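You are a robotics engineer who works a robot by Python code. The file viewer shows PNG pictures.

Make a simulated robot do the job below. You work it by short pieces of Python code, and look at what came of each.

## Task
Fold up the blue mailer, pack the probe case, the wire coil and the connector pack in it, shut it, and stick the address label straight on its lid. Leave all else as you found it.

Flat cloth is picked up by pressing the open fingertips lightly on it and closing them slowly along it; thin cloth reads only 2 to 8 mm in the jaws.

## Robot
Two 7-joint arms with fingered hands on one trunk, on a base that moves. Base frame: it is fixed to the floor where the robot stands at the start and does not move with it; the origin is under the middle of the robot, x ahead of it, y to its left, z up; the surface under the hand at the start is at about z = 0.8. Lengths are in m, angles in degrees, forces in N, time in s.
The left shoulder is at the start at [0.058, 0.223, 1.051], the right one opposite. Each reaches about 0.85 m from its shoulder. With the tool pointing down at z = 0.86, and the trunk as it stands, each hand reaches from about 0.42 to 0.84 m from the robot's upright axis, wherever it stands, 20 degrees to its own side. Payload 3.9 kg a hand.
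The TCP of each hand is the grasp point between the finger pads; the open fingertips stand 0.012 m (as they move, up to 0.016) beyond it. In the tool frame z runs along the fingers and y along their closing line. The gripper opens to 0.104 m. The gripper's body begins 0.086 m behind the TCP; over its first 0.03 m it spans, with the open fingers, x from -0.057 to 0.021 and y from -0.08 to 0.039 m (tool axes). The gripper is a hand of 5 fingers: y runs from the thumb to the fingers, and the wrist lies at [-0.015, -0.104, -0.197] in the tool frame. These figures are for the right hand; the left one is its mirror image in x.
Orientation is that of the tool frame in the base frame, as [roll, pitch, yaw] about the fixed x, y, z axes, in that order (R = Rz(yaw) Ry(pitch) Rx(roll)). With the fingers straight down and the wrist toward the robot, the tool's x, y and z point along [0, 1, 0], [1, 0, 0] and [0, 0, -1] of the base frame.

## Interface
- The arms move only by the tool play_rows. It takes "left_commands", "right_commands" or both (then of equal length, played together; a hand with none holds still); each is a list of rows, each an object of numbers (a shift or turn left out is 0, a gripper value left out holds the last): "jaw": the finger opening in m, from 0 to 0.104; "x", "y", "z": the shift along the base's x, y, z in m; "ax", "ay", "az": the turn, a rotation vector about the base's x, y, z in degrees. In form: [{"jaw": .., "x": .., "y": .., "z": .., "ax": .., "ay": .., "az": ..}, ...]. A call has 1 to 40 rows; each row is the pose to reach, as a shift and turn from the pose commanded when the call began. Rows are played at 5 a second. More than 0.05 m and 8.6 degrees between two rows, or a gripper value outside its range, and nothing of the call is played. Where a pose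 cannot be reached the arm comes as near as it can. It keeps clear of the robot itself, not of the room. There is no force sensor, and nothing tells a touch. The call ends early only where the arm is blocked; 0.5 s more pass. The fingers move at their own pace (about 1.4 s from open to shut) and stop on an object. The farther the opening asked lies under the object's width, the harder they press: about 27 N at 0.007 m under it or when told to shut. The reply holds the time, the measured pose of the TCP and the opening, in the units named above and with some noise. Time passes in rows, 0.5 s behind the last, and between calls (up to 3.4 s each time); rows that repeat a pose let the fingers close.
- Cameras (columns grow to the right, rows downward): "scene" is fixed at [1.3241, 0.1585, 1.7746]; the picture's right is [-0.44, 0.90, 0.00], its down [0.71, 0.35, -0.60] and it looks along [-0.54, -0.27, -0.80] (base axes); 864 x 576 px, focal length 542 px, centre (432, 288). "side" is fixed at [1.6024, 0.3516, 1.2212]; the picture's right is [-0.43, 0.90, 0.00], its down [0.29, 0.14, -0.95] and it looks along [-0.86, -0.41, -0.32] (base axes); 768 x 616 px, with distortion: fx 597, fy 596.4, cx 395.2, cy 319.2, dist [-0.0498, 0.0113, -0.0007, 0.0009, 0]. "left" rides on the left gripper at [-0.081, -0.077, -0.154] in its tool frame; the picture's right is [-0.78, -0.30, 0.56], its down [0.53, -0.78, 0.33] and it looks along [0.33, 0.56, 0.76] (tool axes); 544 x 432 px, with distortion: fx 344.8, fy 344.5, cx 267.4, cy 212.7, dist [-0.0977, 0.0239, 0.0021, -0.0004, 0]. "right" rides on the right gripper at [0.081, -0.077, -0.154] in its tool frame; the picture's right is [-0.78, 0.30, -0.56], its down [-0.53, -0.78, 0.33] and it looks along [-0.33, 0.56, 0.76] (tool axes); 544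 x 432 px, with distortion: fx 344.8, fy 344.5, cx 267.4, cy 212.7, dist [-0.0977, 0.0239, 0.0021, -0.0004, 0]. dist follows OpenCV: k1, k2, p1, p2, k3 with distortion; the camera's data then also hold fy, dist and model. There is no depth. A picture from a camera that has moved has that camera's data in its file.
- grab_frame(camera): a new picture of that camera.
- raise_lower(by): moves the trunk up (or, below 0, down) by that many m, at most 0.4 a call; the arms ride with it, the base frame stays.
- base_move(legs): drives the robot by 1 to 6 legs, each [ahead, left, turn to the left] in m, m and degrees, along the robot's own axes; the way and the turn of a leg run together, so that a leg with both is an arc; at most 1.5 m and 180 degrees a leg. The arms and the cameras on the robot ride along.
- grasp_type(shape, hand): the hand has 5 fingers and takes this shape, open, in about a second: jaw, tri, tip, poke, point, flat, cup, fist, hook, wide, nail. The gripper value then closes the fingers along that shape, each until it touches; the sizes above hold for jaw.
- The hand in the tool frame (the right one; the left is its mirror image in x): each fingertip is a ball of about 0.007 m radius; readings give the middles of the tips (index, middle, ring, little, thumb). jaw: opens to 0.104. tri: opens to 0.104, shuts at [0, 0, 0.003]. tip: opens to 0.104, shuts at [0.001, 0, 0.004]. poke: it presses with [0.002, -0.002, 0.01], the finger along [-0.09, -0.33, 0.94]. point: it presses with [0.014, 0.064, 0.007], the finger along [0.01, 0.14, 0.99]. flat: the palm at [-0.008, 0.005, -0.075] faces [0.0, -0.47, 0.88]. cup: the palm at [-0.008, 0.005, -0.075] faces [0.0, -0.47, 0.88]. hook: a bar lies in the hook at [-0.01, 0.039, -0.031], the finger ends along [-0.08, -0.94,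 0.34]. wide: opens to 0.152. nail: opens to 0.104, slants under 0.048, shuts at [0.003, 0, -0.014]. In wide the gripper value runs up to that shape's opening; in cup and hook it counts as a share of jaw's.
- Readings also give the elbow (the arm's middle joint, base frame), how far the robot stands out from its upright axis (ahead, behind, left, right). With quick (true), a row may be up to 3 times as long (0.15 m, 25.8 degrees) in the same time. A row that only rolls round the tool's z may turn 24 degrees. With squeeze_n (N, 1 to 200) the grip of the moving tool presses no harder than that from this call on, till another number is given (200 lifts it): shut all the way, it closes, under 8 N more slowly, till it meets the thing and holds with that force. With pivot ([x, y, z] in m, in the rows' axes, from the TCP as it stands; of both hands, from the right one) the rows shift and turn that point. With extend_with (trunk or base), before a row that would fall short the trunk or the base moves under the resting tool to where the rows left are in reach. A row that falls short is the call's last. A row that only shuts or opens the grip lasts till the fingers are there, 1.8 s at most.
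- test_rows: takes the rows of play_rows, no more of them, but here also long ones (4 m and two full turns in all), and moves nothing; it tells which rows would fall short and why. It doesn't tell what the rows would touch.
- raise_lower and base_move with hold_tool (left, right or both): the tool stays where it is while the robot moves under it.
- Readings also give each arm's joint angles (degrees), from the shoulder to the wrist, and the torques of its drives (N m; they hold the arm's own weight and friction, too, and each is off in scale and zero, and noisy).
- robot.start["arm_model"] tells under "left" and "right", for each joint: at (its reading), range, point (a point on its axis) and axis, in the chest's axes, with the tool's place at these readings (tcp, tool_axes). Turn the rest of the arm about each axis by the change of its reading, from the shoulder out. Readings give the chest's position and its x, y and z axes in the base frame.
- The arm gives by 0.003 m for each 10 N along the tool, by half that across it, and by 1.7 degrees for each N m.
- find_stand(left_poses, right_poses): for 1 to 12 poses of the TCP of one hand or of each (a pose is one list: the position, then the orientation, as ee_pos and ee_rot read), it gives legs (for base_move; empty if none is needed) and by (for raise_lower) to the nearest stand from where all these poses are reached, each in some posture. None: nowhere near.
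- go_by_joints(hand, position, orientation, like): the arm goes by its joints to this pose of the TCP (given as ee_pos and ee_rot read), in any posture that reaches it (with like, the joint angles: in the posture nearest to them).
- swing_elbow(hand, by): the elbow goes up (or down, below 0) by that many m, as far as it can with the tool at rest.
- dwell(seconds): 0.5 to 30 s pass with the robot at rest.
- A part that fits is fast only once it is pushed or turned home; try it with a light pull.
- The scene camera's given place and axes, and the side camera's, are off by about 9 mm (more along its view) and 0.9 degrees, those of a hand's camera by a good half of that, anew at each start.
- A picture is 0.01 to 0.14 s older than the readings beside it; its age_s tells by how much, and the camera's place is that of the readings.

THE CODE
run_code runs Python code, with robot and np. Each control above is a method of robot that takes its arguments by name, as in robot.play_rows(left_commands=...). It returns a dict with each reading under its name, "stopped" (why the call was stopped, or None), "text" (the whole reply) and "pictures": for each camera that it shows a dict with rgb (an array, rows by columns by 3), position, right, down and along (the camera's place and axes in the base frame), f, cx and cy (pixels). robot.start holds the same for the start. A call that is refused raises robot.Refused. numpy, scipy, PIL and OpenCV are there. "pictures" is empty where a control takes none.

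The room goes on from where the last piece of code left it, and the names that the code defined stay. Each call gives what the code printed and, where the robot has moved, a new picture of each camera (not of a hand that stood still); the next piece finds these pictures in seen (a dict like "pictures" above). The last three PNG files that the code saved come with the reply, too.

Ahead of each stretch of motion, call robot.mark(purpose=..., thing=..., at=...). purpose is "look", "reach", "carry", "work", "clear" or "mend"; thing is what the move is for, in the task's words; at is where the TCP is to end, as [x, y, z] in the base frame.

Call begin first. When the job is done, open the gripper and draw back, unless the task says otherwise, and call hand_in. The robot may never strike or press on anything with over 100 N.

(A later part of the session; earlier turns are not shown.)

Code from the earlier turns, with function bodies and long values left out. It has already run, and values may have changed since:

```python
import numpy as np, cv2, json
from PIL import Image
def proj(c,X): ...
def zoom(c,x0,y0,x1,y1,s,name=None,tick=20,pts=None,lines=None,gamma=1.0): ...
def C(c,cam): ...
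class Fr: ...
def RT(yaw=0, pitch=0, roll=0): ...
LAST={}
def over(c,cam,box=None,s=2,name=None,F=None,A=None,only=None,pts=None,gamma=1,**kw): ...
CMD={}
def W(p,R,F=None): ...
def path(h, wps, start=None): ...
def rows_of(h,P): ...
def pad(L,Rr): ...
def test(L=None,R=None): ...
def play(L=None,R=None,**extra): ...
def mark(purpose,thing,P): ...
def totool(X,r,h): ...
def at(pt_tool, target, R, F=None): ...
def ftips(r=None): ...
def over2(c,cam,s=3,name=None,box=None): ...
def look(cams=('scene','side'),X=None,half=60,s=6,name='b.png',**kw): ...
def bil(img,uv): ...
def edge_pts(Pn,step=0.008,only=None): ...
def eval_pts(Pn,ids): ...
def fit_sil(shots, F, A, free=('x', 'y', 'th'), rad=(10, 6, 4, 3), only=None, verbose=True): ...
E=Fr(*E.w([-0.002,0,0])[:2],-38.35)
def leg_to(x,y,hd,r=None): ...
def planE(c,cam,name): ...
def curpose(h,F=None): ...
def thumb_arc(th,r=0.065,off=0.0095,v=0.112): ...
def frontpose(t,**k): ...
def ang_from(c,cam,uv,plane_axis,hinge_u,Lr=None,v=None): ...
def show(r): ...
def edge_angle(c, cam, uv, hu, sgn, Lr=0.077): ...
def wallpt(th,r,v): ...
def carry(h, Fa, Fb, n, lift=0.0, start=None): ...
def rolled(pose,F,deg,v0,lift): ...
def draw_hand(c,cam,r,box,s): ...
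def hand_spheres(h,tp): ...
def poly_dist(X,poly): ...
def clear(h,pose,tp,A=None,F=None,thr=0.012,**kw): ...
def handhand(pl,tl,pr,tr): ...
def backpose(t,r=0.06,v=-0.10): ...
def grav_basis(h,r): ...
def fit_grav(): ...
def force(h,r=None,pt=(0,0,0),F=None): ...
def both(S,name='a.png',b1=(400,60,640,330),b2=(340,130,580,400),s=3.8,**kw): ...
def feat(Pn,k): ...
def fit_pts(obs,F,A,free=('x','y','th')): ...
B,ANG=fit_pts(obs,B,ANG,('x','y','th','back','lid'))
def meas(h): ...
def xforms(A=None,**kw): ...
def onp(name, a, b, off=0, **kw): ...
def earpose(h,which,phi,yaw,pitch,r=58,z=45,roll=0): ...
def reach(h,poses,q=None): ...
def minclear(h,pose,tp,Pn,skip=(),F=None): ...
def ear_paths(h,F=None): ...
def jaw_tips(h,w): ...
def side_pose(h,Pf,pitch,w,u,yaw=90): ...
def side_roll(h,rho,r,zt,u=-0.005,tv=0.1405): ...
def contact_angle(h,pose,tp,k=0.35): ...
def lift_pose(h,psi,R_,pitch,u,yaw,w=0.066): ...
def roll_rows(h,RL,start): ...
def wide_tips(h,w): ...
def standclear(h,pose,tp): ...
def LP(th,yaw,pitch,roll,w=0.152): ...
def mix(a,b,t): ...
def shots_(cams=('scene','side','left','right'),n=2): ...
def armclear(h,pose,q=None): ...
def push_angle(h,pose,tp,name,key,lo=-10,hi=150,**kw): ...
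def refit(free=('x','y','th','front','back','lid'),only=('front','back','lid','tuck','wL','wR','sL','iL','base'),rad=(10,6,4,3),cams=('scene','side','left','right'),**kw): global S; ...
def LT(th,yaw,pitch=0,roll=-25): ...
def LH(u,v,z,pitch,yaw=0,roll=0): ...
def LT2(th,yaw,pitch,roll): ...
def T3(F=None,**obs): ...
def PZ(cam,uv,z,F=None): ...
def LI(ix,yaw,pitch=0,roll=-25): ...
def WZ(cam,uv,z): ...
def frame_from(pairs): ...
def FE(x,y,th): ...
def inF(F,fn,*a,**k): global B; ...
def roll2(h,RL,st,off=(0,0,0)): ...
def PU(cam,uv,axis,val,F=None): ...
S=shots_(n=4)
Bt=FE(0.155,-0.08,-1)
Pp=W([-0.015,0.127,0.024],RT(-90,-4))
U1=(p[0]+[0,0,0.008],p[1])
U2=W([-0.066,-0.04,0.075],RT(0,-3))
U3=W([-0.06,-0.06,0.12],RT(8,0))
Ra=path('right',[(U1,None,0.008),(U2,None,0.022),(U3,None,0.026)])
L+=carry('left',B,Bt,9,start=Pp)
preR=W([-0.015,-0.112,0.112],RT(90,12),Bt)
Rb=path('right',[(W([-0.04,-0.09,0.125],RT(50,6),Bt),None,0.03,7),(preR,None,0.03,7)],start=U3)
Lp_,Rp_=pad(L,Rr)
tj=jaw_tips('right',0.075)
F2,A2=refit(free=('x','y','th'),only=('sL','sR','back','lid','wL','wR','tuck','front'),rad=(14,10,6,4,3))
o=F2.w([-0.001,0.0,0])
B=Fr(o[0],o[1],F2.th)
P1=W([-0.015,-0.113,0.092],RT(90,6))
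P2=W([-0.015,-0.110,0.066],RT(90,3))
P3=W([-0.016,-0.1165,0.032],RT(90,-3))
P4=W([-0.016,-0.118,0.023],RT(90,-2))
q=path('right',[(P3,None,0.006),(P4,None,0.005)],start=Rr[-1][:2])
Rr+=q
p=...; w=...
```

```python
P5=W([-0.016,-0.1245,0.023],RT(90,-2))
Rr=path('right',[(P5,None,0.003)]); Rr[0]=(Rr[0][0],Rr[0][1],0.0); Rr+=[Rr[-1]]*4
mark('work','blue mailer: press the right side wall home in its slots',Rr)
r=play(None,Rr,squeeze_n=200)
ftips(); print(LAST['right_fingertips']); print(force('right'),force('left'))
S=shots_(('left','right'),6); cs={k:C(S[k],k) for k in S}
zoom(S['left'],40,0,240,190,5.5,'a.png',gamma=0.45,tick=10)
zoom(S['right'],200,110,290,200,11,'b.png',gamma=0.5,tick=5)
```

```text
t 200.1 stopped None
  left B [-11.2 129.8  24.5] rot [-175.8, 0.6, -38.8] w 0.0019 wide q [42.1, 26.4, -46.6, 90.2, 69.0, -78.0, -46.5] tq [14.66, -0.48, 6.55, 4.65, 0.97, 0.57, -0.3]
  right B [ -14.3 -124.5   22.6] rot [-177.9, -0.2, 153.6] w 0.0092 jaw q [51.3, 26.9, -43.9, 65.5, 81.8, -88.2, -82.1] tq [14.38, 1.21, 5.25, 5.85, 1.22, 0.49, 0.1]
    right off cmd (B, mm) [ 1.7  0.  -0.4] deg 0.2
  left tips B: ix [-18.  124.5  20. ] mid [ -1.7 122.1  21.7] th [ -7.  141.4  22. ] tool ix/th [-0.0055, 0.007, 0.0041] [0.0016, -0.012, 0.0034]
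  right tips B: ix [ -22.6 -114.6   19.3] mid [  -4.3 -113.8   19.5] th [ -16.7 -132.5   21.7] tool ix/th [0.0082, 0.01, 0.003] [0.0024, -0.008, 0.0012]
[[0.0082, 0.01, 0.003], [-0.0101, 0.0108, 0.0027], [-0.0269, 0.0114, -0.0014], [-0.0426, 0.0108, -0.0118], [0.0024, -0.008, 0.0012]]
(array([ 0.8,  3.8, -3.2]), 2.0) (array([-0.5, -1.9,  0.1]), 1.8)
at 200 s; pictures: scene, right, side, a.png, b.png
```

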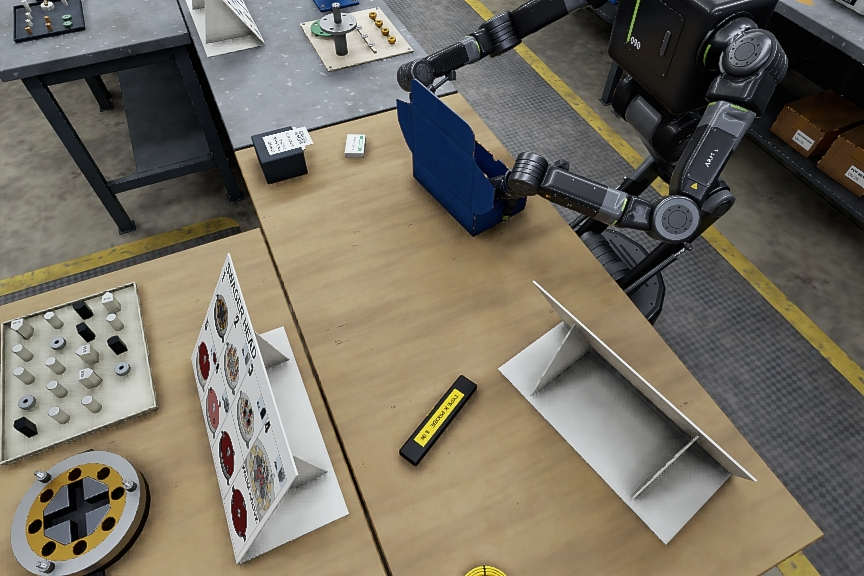

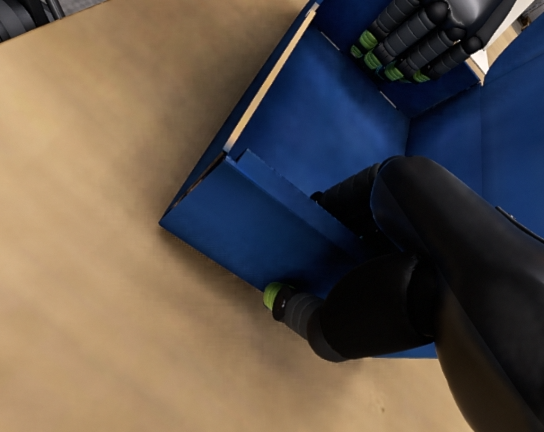

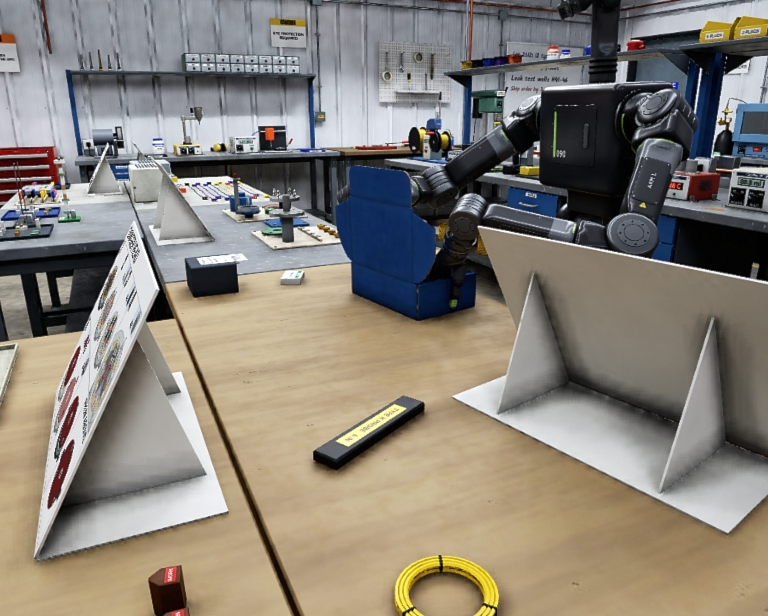

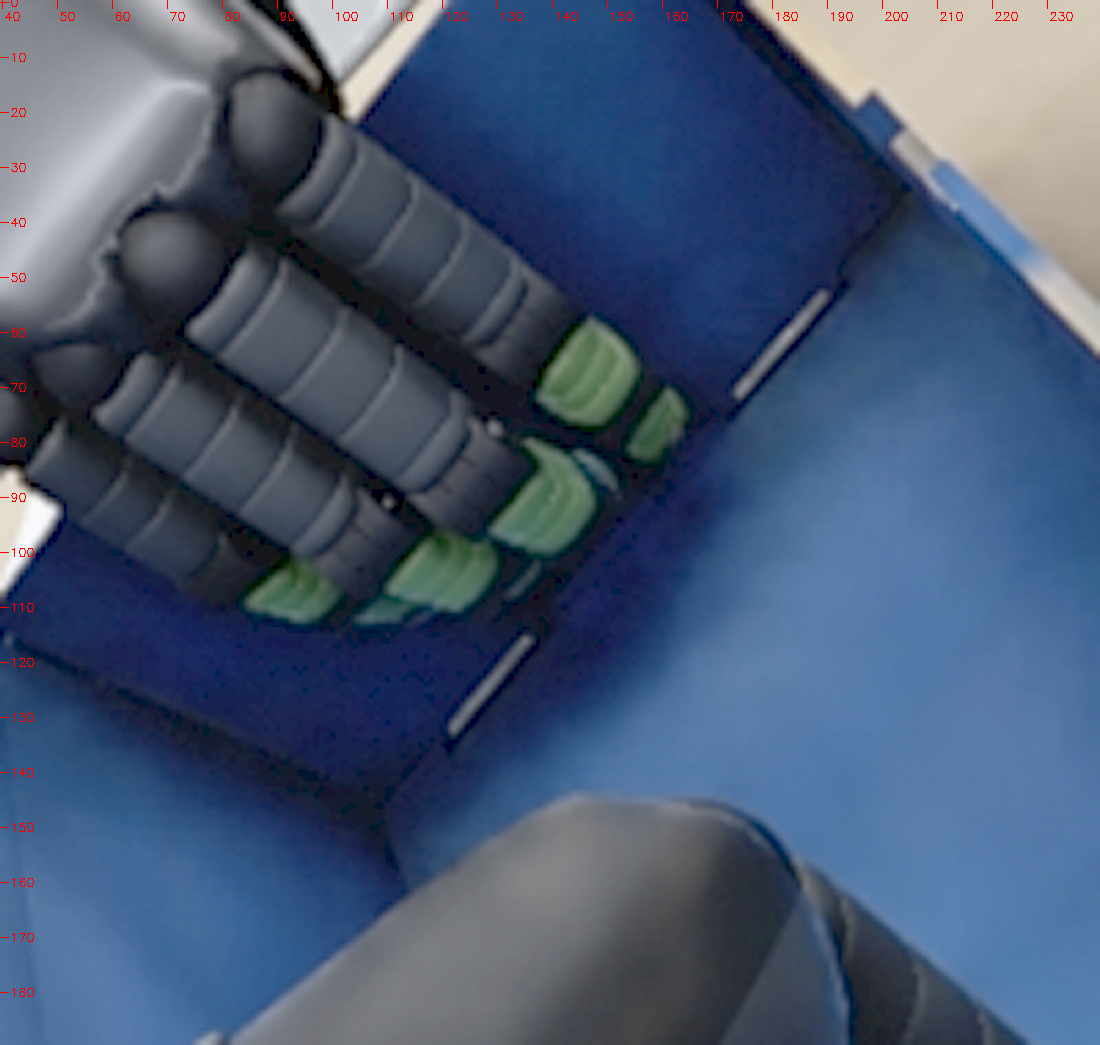

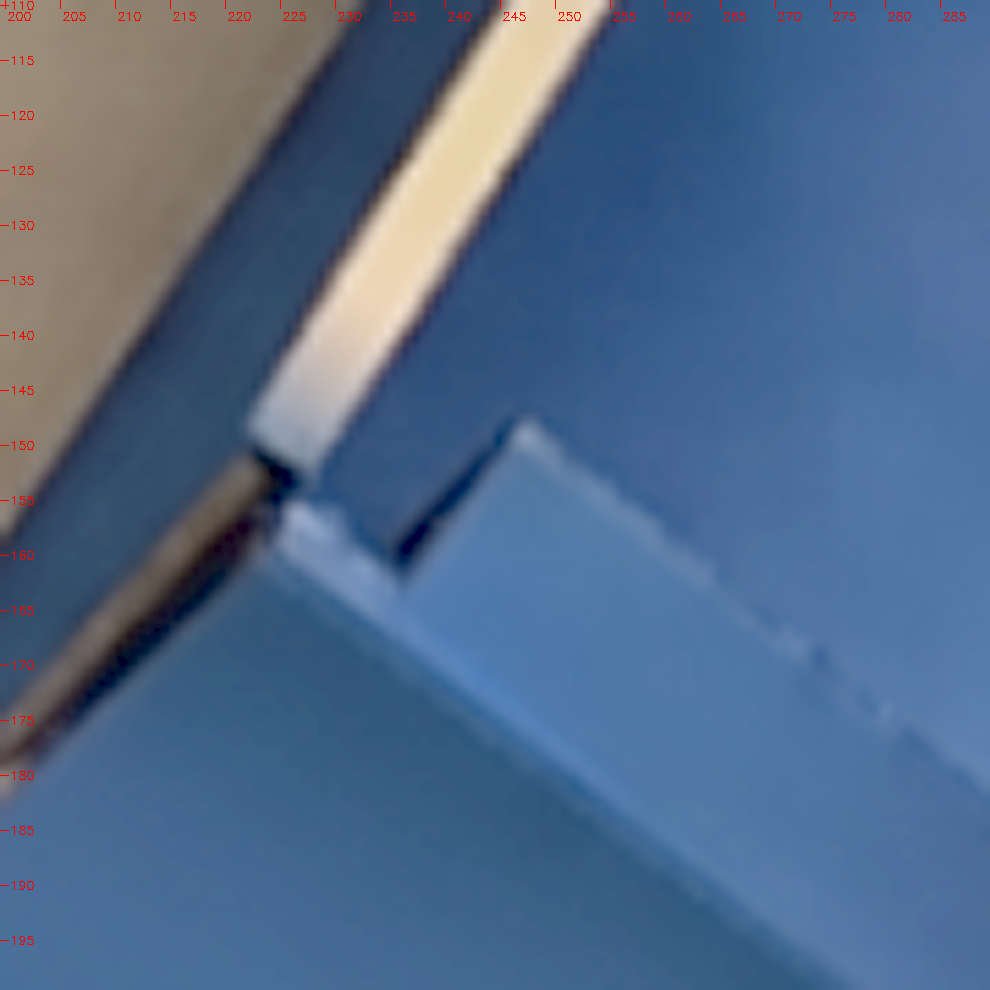

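```python
S0=S
p=CMD['right']; tr_=np.array(LAST['right_fingertips']); th=B.l(p[0]+p[1]@tr_[4])
P=at(tr_[4],th+[0,0.0005,-0.005],RT(90,-12))
L=path('right',[(P,None,0.003,3)]); L+=[L[-1]]*2
mark('work','blue mailer: press the right tabs down into their slots',L)
r=play(None,L)
ftips(); print(LAST['right_fingertips']); print(force('right'),force('left'))
S=shots_(('left','right'),6); cs={k:C(S[k],k) for k in S}
a=zoom(S0['left'],100,40,210,150,8,gamma=0.45,tick=10); b=zoom(S['left'],100,40,210,150,8,gamma=0.45,tick=10); Image.fromarray(np.hstack([a,b])).save('a.png')
zoom(S['right'],185,130,275,220,11,'b.png',gamma=0.5,tick=5)
```

```text
t 201.4 stopped None
  left B [-11.5 129.6  24.7] rot [-175.9, 0.5, -38.8] w 0.0015 wide q [42.2, 26.3, -46.6, 90.0, 69.0, -77.9, -46.8] tq [14.63, -0.54, 6.8, 4.62, 0.94, 0.73, -0.36]
  right B [ -14.8 -122.7   20.5] rot [-168.2, 0.3, 153.6] w 0.0086 jaw q [52.6, 26.6, -48.4, 70.3, 74.1, -87.6, -75.4] tq [10.53, 2.41, 3.96, 3.2, -0.09, 1.3, -0.08]
    right off cmd (B, mm) [1.2 1.3 3.9] deg 0.4
  left tips B: ix [-19.6 123.4  20.7] mid [ -2.1 121.9  21.9] th [ -7.4 141.2  22.2] tool ix/th [-0.0065, 0.0081, 0.0035] [0.0016, -0.012, 0.0034]
  right tips B: ix [ -22.3 -115.    15.9] mid [  -4.6 -114.5   17.5] th [ -16.8 -131.4   20.5] tool ix/th [0.0075, 0.0085, 0.0029] [0.002, -0.0085, 0.0018]
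[[0.0075, 0.0085, 0.0029], [-0.0102, 0.0086, 0.0013], [-0.0268, 0.0103, -0.0009], [-0.0426, 0.0108, -0.0118], [0.002, -0.0085, 0.0018]]
(array([  4.5,   1.5, -13.7]), 2.3) (array([ 0.2, -2.4, -0.1]), 2.0)
at 201 s; pictures: scene, right, side, a.png, b.png
```

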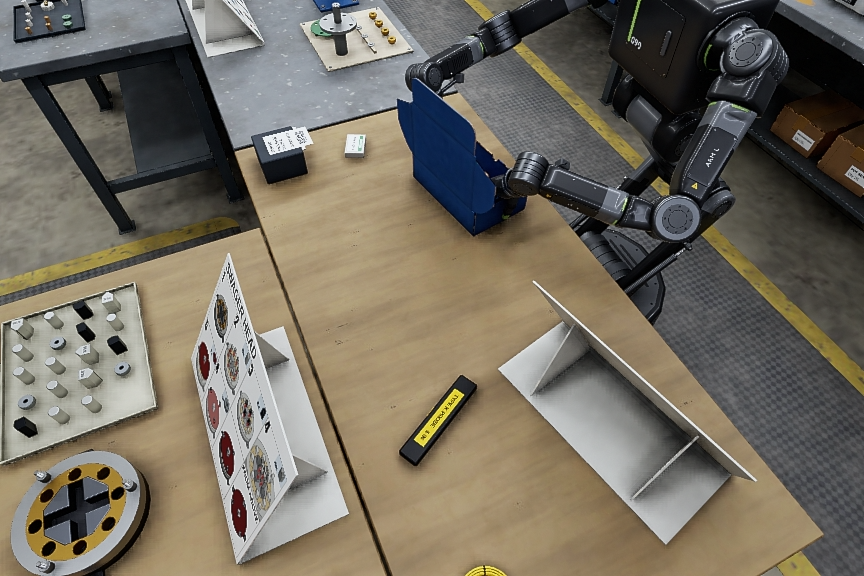

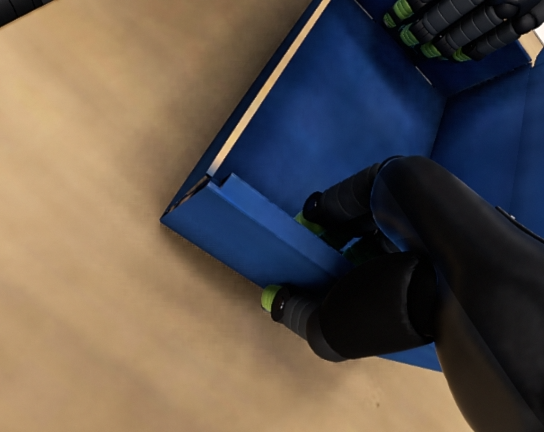

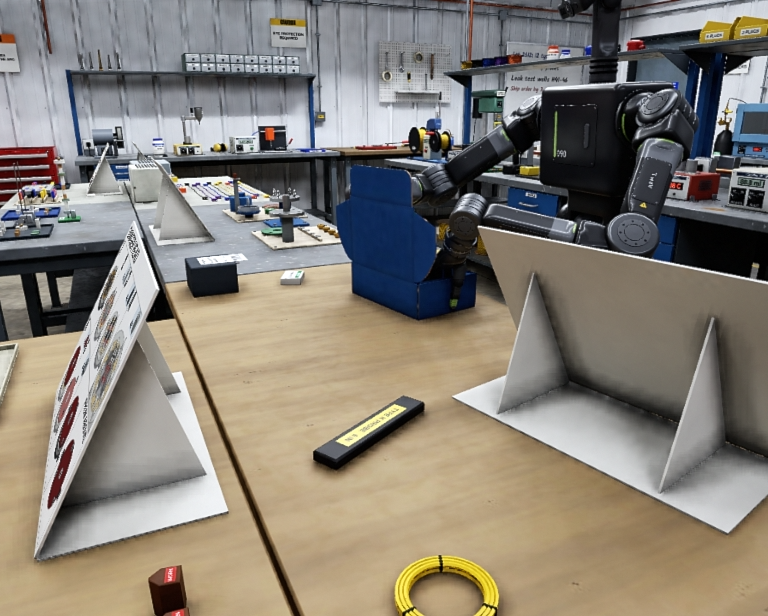

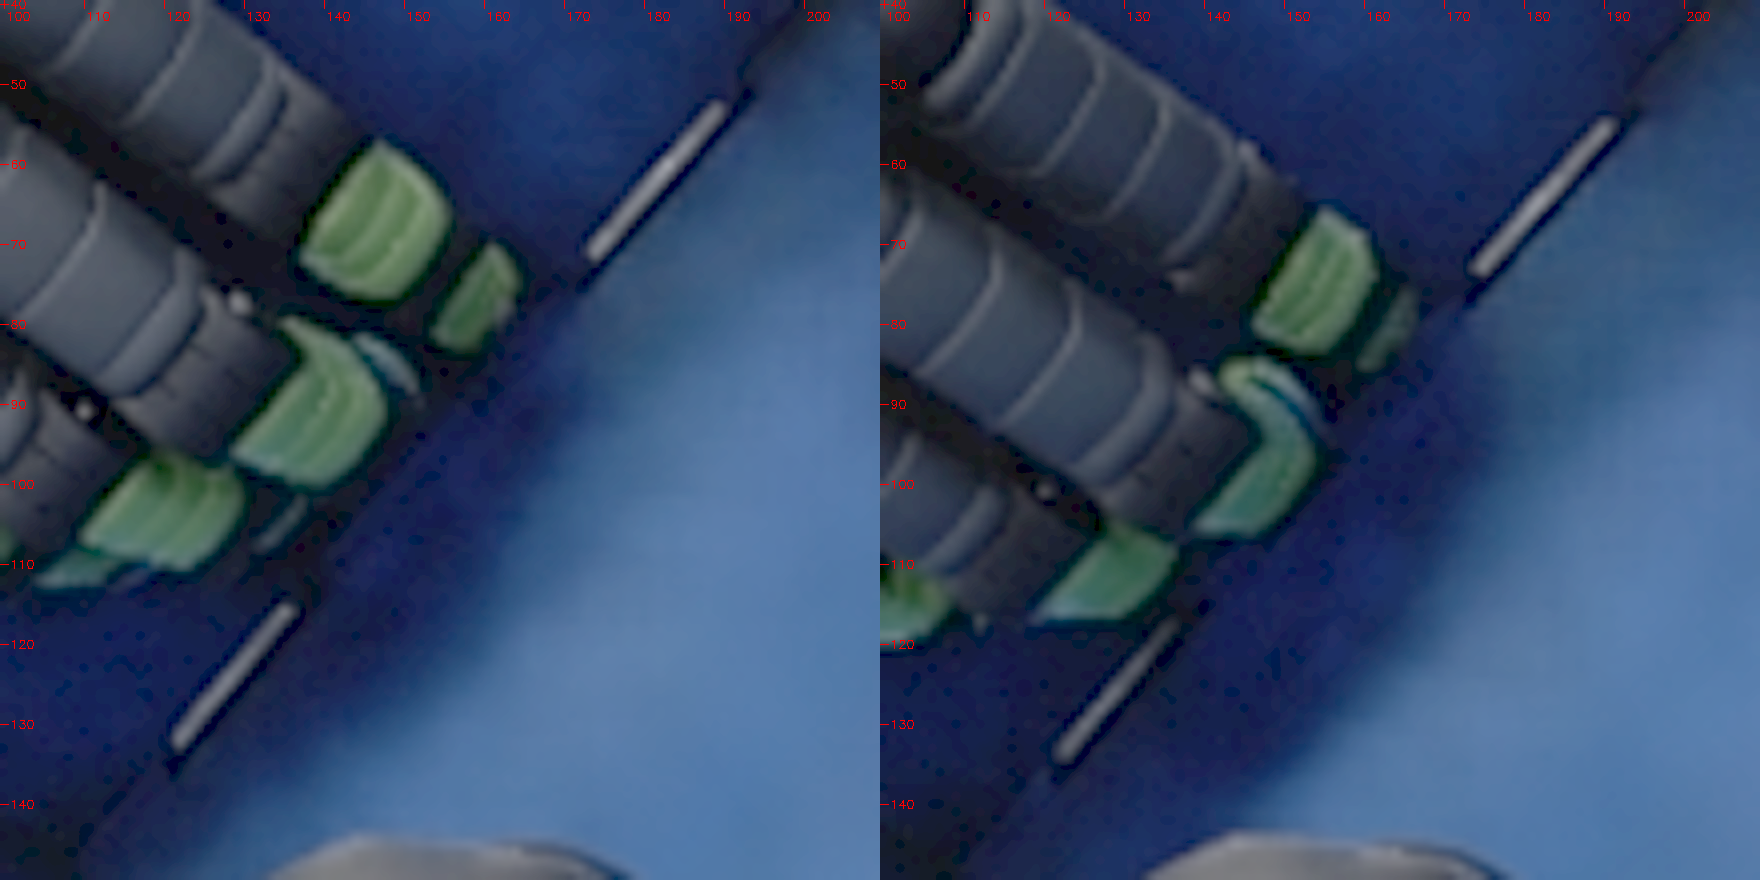

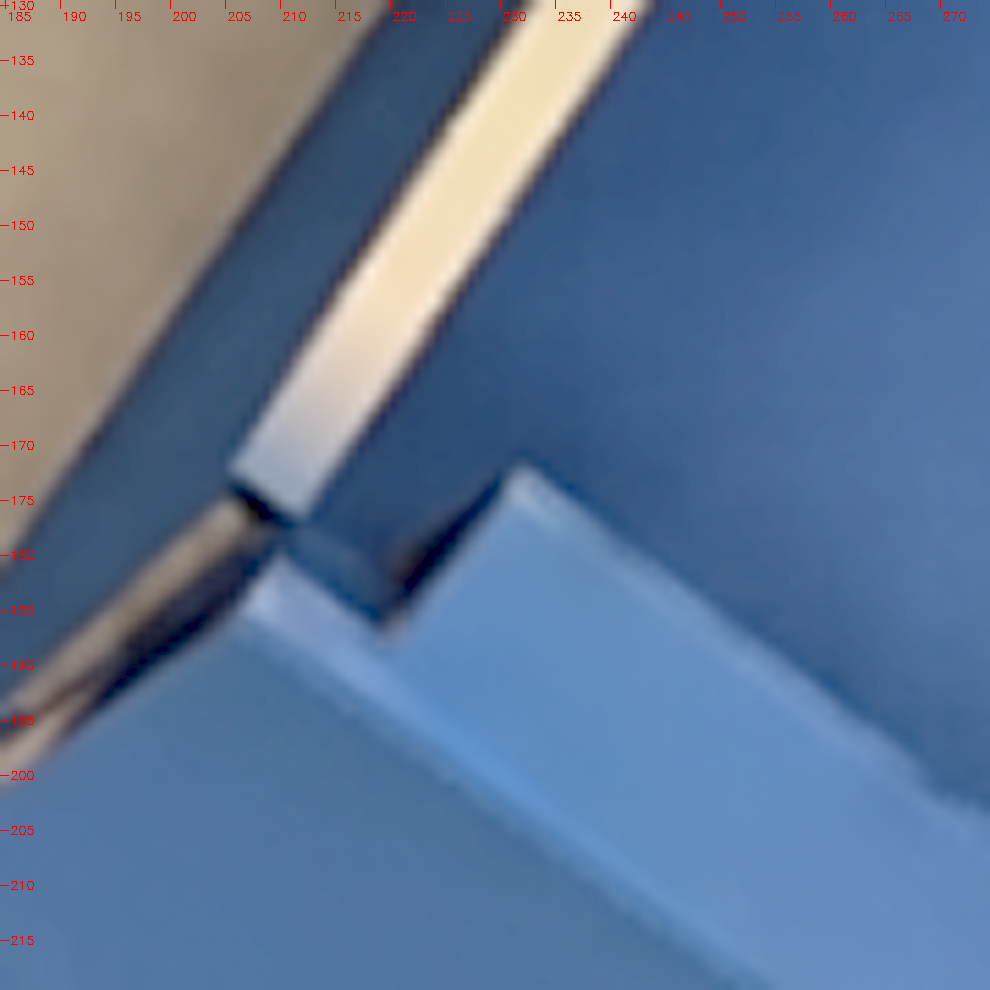

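```python
S0=S
p=CMD['right']; th=B.l(p[0]+p[1]@tr_[4])
P=at(tr_[4],th+[-0.001,0.0,-0.0045],RT(90,-15))
L=path('right',[(P,None,0.0025,3)]); L+=[L[-1]]*2
mark('work','blue mailer: press the right tabs down into their slots',L)
r=play(None,L)
ftips(); print(LAST['right_fingertips']); print(force('right'),force('left'))
S=shots_(('left','right'),6); cs={k:C(S[k],k) for k in S}
a=zoom(S0['left'],20,40,210,150,4.7,gamma=0.45,tick=10); b=zoom(S['left'],20,40,210,150,4.7,gamma=0.45,tick=10); 
a2=zoom(S0['left'],160,35,210,85,17.86,gamma=0.45,tick=5); b2=zoom(S['left'],160,35,210,85,17.86,gamma=0.45,tick=5)
n=min(a.shape[1],a2.shape[1]); Image.fromarray(np.vstack([np.hstack([a[:,:n],b[:,:n]]),np.hstack([a2[:,:n],b2[:,:n]])])).save('a.png')
zoom(S['right'],185,130,275,220,11,'b.png',gamma=0.5,tick=5)
```

```text
t 202.9 stopped None
  left B [-13.2 128.   24.5] rot [-176.0, 0.3, -39.2] w 0.0015 wide q [42.2, 26.2, -46.6, 89.9, 69.1, -77.8, -47.2] tq [14.53, -0.43, 6.73, 4.7, 0.93, 0.48, -0.26]
  right B [ -14.9 -122.6   19.6] rot [-165.6, 0.1, 153.1] w 0.0092 jaw q [53.1, 26.2, -49.7, 70.6, 72.0, -87.7, -73.6] tq [5.62, 4.27, 0.55, -0.88, -1.39, 0.71, -0.08]
    right off cmd (B, mm) [2.1 1.4 7.9] deg 0.7
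  left tips B: ix [-21.3 121.8  20.5] mid [ -3.8 120.2  21.8] th [ -8.9 139.6  21.9] tool ix/th [-0.0065, 0.0081, 0.0035] [0.0016, -0.012, 0.0034]
  right tips B: ix [ -22.4 -115.1   14.7] mid [  -4.7 -114.7   16.2] th [ -17.3 -133.7   20.3] tool ix/th [0.0075, 0.0085, 0.0029] [0.0023, -0.0109, 0.0021]
[[0.0075, 0.0085, 0.0029], [-0.0102, 0.0086, 0.0013], [-0.0274, 0.009, -0.0005], [-0.0426, 0.0108, -0.0118], [0.0023, -0.0109, 0.0021]]
(array([  2.9,  -2.4, -25.8]), 2.0) (array([-0.6, -1.4,  0.4]), 1.6)
at 203 s; pictures: scene, side, a.png, b.png
```

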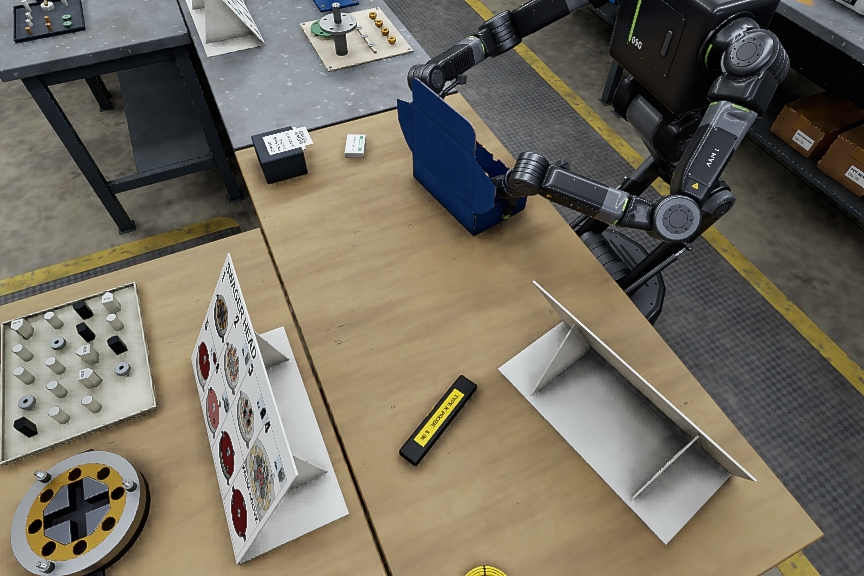

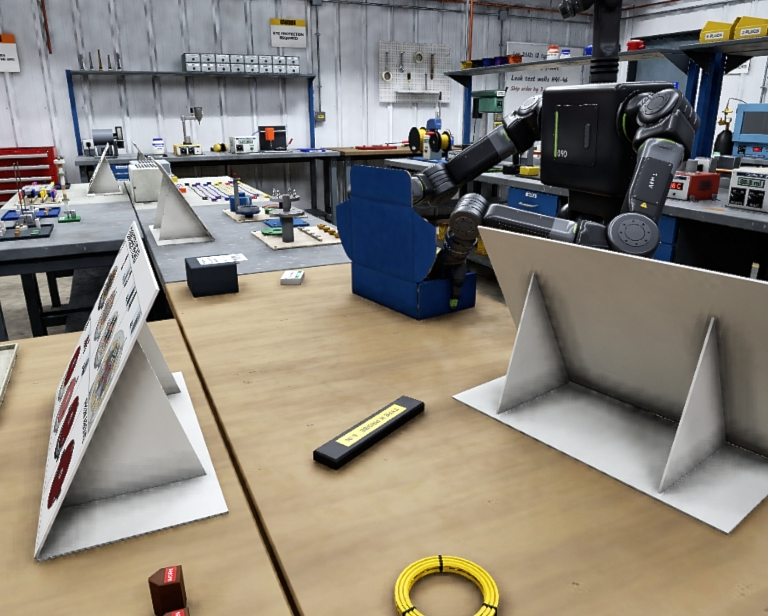

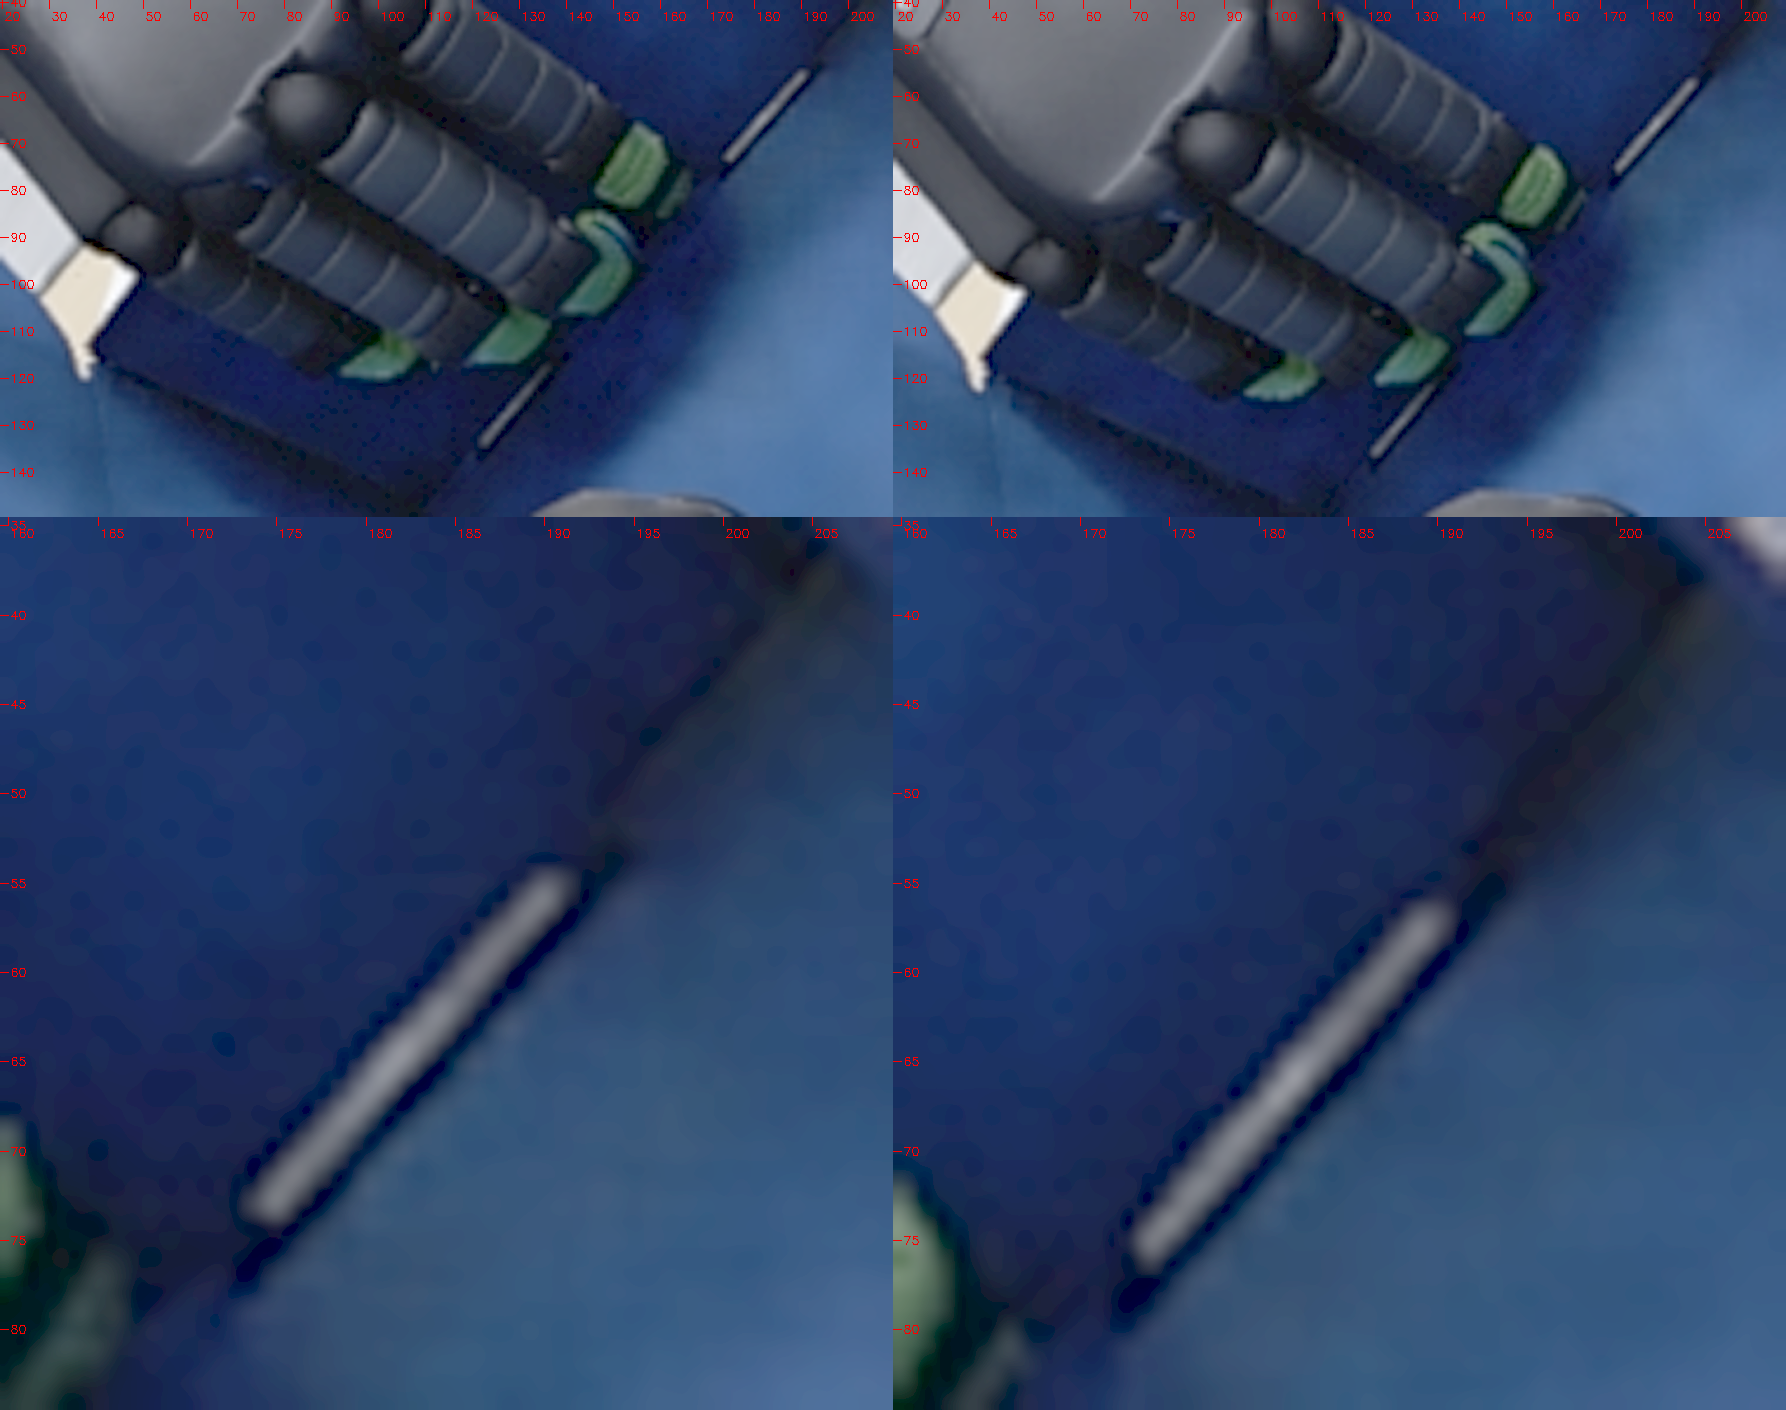

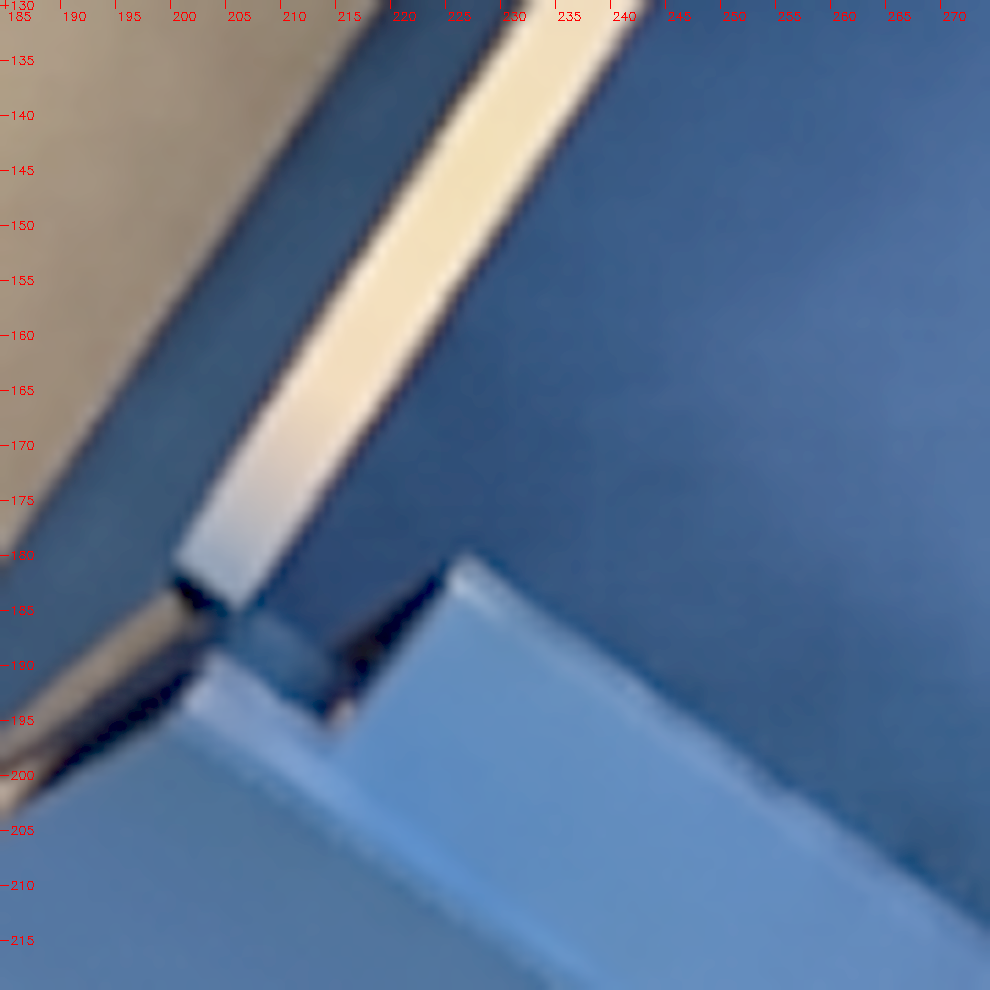

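```python
S=shots_(('left','right'),12); cs={k:C(S[k],k) for k in S}
pl=proj(cs['right'],B.w([0.043,0.125,0.003])); pr=proj(cs['left'],B.w([-0.043,-0.122,0.003])); print(pl,pr)
a=zoom(S['right'],pl[0]-30,pl[1]-30,pl[0]+30,pl[1]+30,15,gamma=0.45,tick=5); b=zoom(S['left'],pr[0]-30,pr[1]-30,pr[0]+30,pr[1]+30,15,gamma=0.45,tick=5)
n=min(len(a),len(b)); Image.fromarray(np.hstack([a[:n],b[:n]])).save('a.png')
a=zoom(S['right'],484,0,544,90,10,gamma=0.5,tick=5); b=zoom(S['left'],5,75,65,165,10,gamma=0.5,tick=5); Image.fromarray(np.hstack([a,b])).save('b.png')
print(np.round(B.l(np.array(cs['left']['position']))*1000),np.round(B.l(np.array(cs['right']['position']))*1000))
```

```text
[430.68582562  64.49293953] [176.80202889  67.28732668]
[-74. 212. 187.] [-104. -158.  186.]
at 203 s; pictures: a.png, b.png
```

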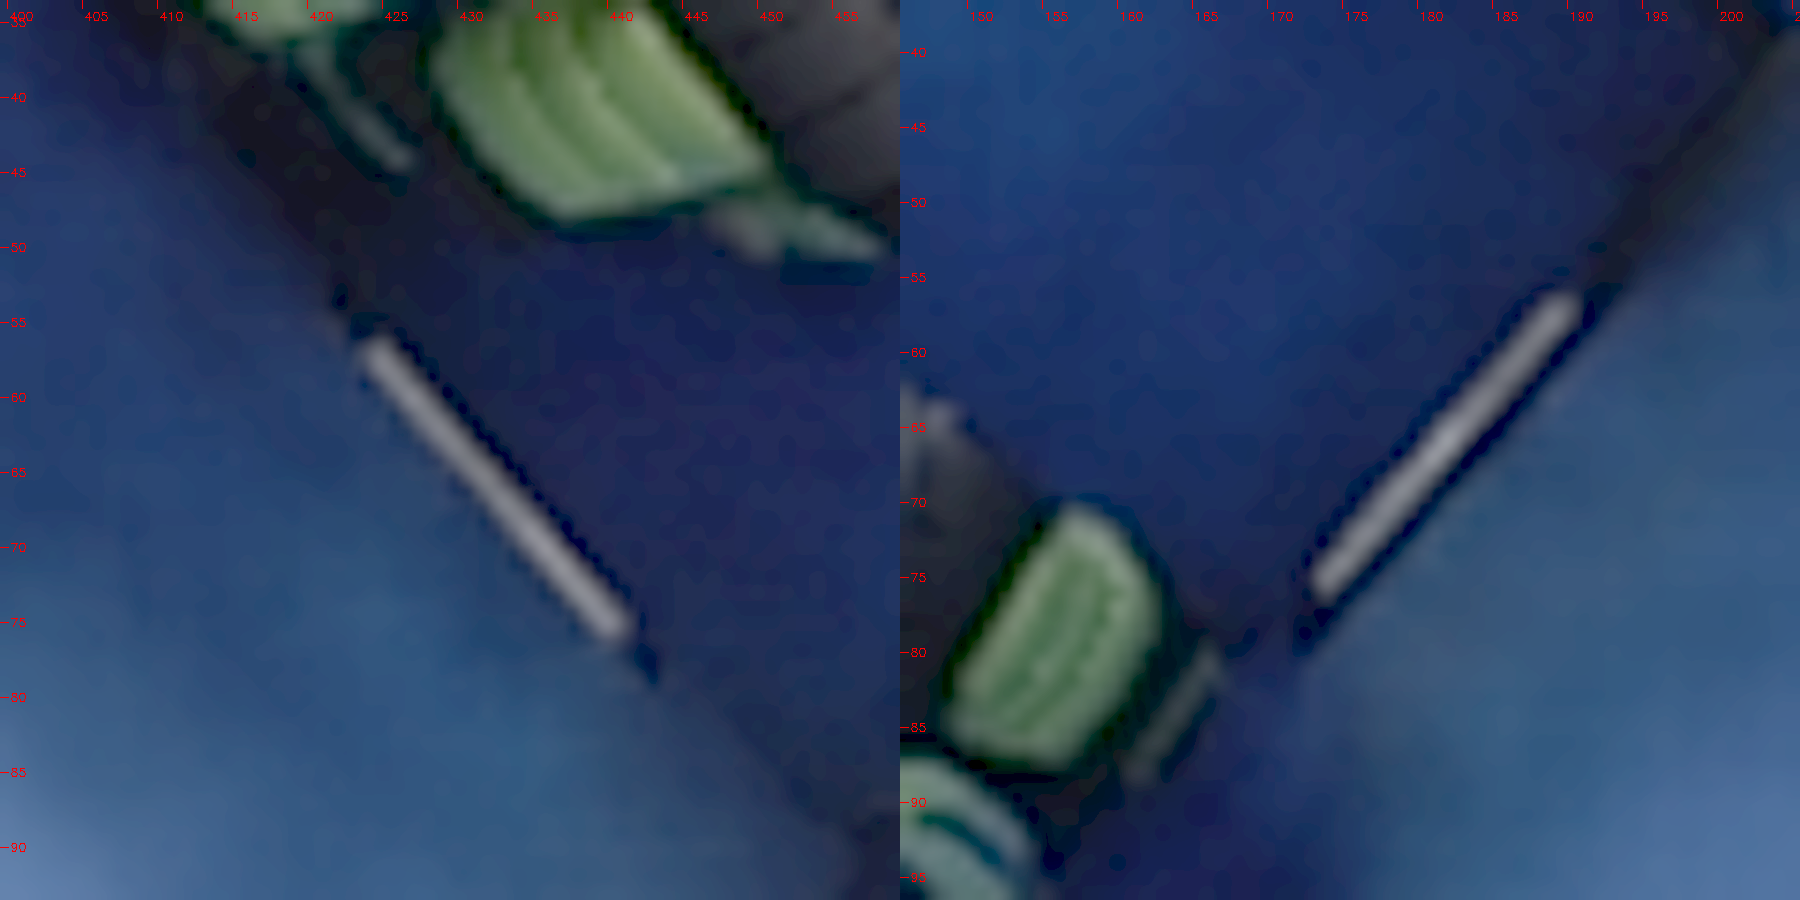

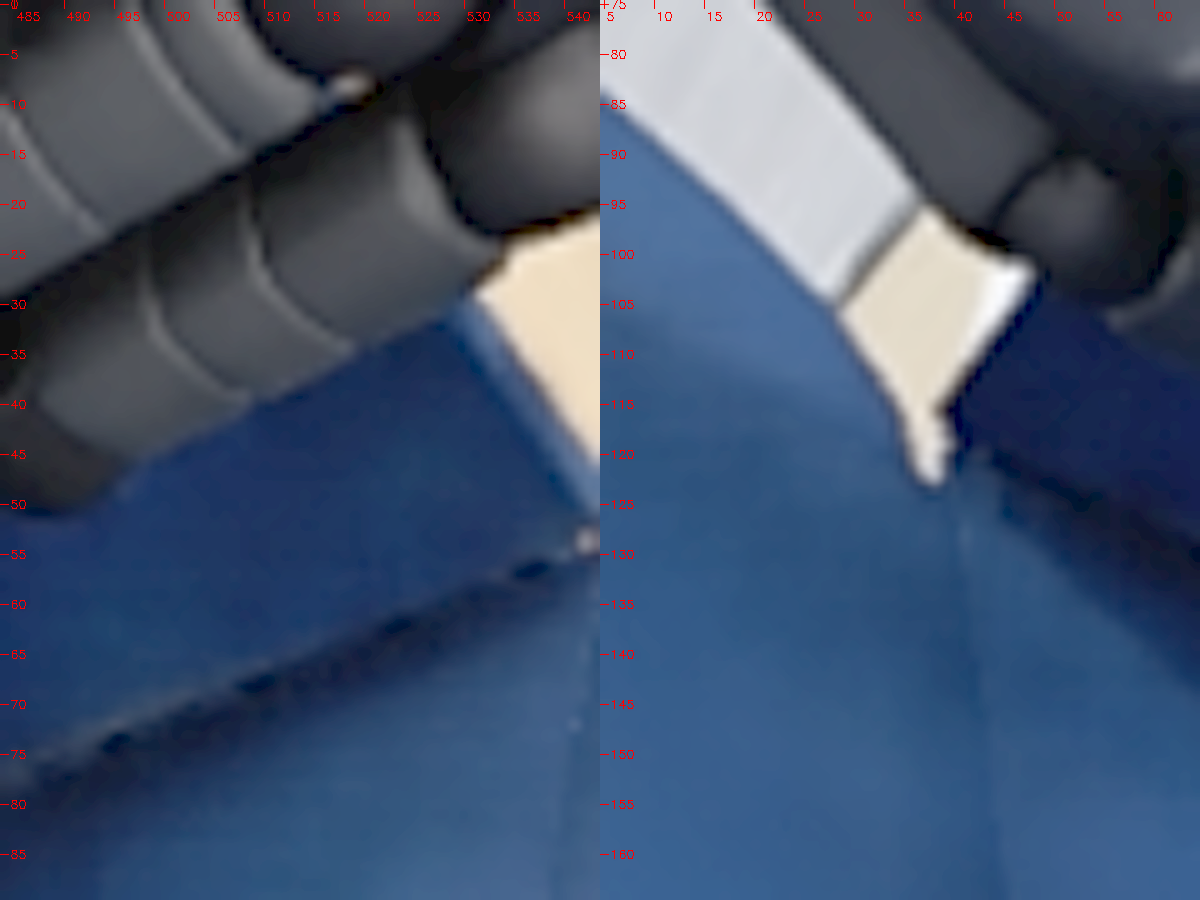

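```python
ANG.update(rR=180,sR=90)
F2,A2=refit(free=('x','y','th'),only=('sL','sR','back','lid','wL','wR','tuck','front'),rad=(8,6,4,3)); cs={k:C(S[k],k) for k in S}
over(S['right'],'right',None,2,'b.png',gamma=0.5,F=F2)
B=F2
tj=jaw_tips('right',0.036); te=jaw_tips('left',0.07)
def RP(v,z,u=0.012,pitch=18): return at(tj[1],[u,v,z],RT(90,pitch))
def LI(ix,yaw,pitch=0,roll=-25): return at(te[0],np.array(ix)/1000,RT(yaw,pitch,roll))
Pr=RP(-0.1245,0.089)
print(clear('right',Pr,tj,thr=0.02),reach('right',[Pr]))
for roll in(-25,-32):
  for u in(38,45):
    Pl=LI((u,-115,28),3.5,0,roll); print(roll,u,np.round(B.l(Pl[0]+te@Pl[1].T)*1000).tolist(),clear('left',Pl,te,thr=0.02),handhand(Pl,te,Pr,tj),reach('left',[Pl]))
```

```text
fit {'x': np.float64(0.3571), 'y': np.float64(-0.2134), 'th': np.float64(-27.9007)} n 202 med 0.69
E [ 0.1804 -0.0695] 10.4 shift in B [0.4 3.2] -1.4
efR:ixT:15 ebR:ringT:11 sR:ixT:3 rimR:ixT:1 iR:ixT:1 ([(0, 22)], array([ 59.,  29., -45.,  47., 107., -93., -95.]))
-25 38 [[38.0, -115.0, 28.0], [38.0, -100.0, 20.0], [37.0, -84.0, 17.0], [36.0, -63.0, 24.0], [-47.0, -115.0, 26.0]] base:ringT:7 back:mid:19 efR:thT:4 ebR:ixT:4 sR:thT:7 rimR:ix:19 iR:thT:1 table:ringT:10 Lpalm-Rmid:8 ([(0, 13)], array([ 36., -10., -53.,  75.,  -8., -71.,  82.]))
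-25 45 [[45.0, -115.0, 28.0], [45.0, -100.0, 20.0], [44.0, -84.0, 17.0], [43.0, -63.0, 24.0], [-40.0, -115.0, 26.0]] base:ringT:7 back:mid:12 lid:mid:19 efR:thT:4 ebR:ixT:4 sR:thT:7 rimR:ix:19 iR:thT:1 table:ringT:10 Lpalm-Rmid:9 ([(0, 13)], array([ 37., -10., -53.,  74.,  -8., -71.,  82.]))
-32 38 [[38.0, -115.0, 28.0], [38.0, -101.0, 18.0], [37.0, -85.0, 13.0], [36.0, -64.0, 17.0], [-47.0, -115.0, 26.0]] base:ringT:3 back:mid:19 efR:thT:4 ebR:ixT:4 sR:thT:7 iR:thT:1 table:ringT:6 Lpalm-Rmid:17 ([(0, 15)], array([ 32.,  -8., -50.,  78., -10., -64.,  82.]))
-32 45 [[45.0, -115.0, 28.0], [45.0, -101.0, 18.0], [44.0, -85.0, 13.0], [43.0, -64.0, 17.0], [-40.0, -115.0, 26.0]] base:ringT:3 back:mid:12 efR:thT:4 ebR:ixT:4 sR:thT:7 iR:thT:1 table:ringT:6 Lpalm-Rmid:18 ([(0, 15)], array([ 33.,  -8., -49.,  77.,  -9., -64.,  82.]))
at 203 s; pictures: b.png
```

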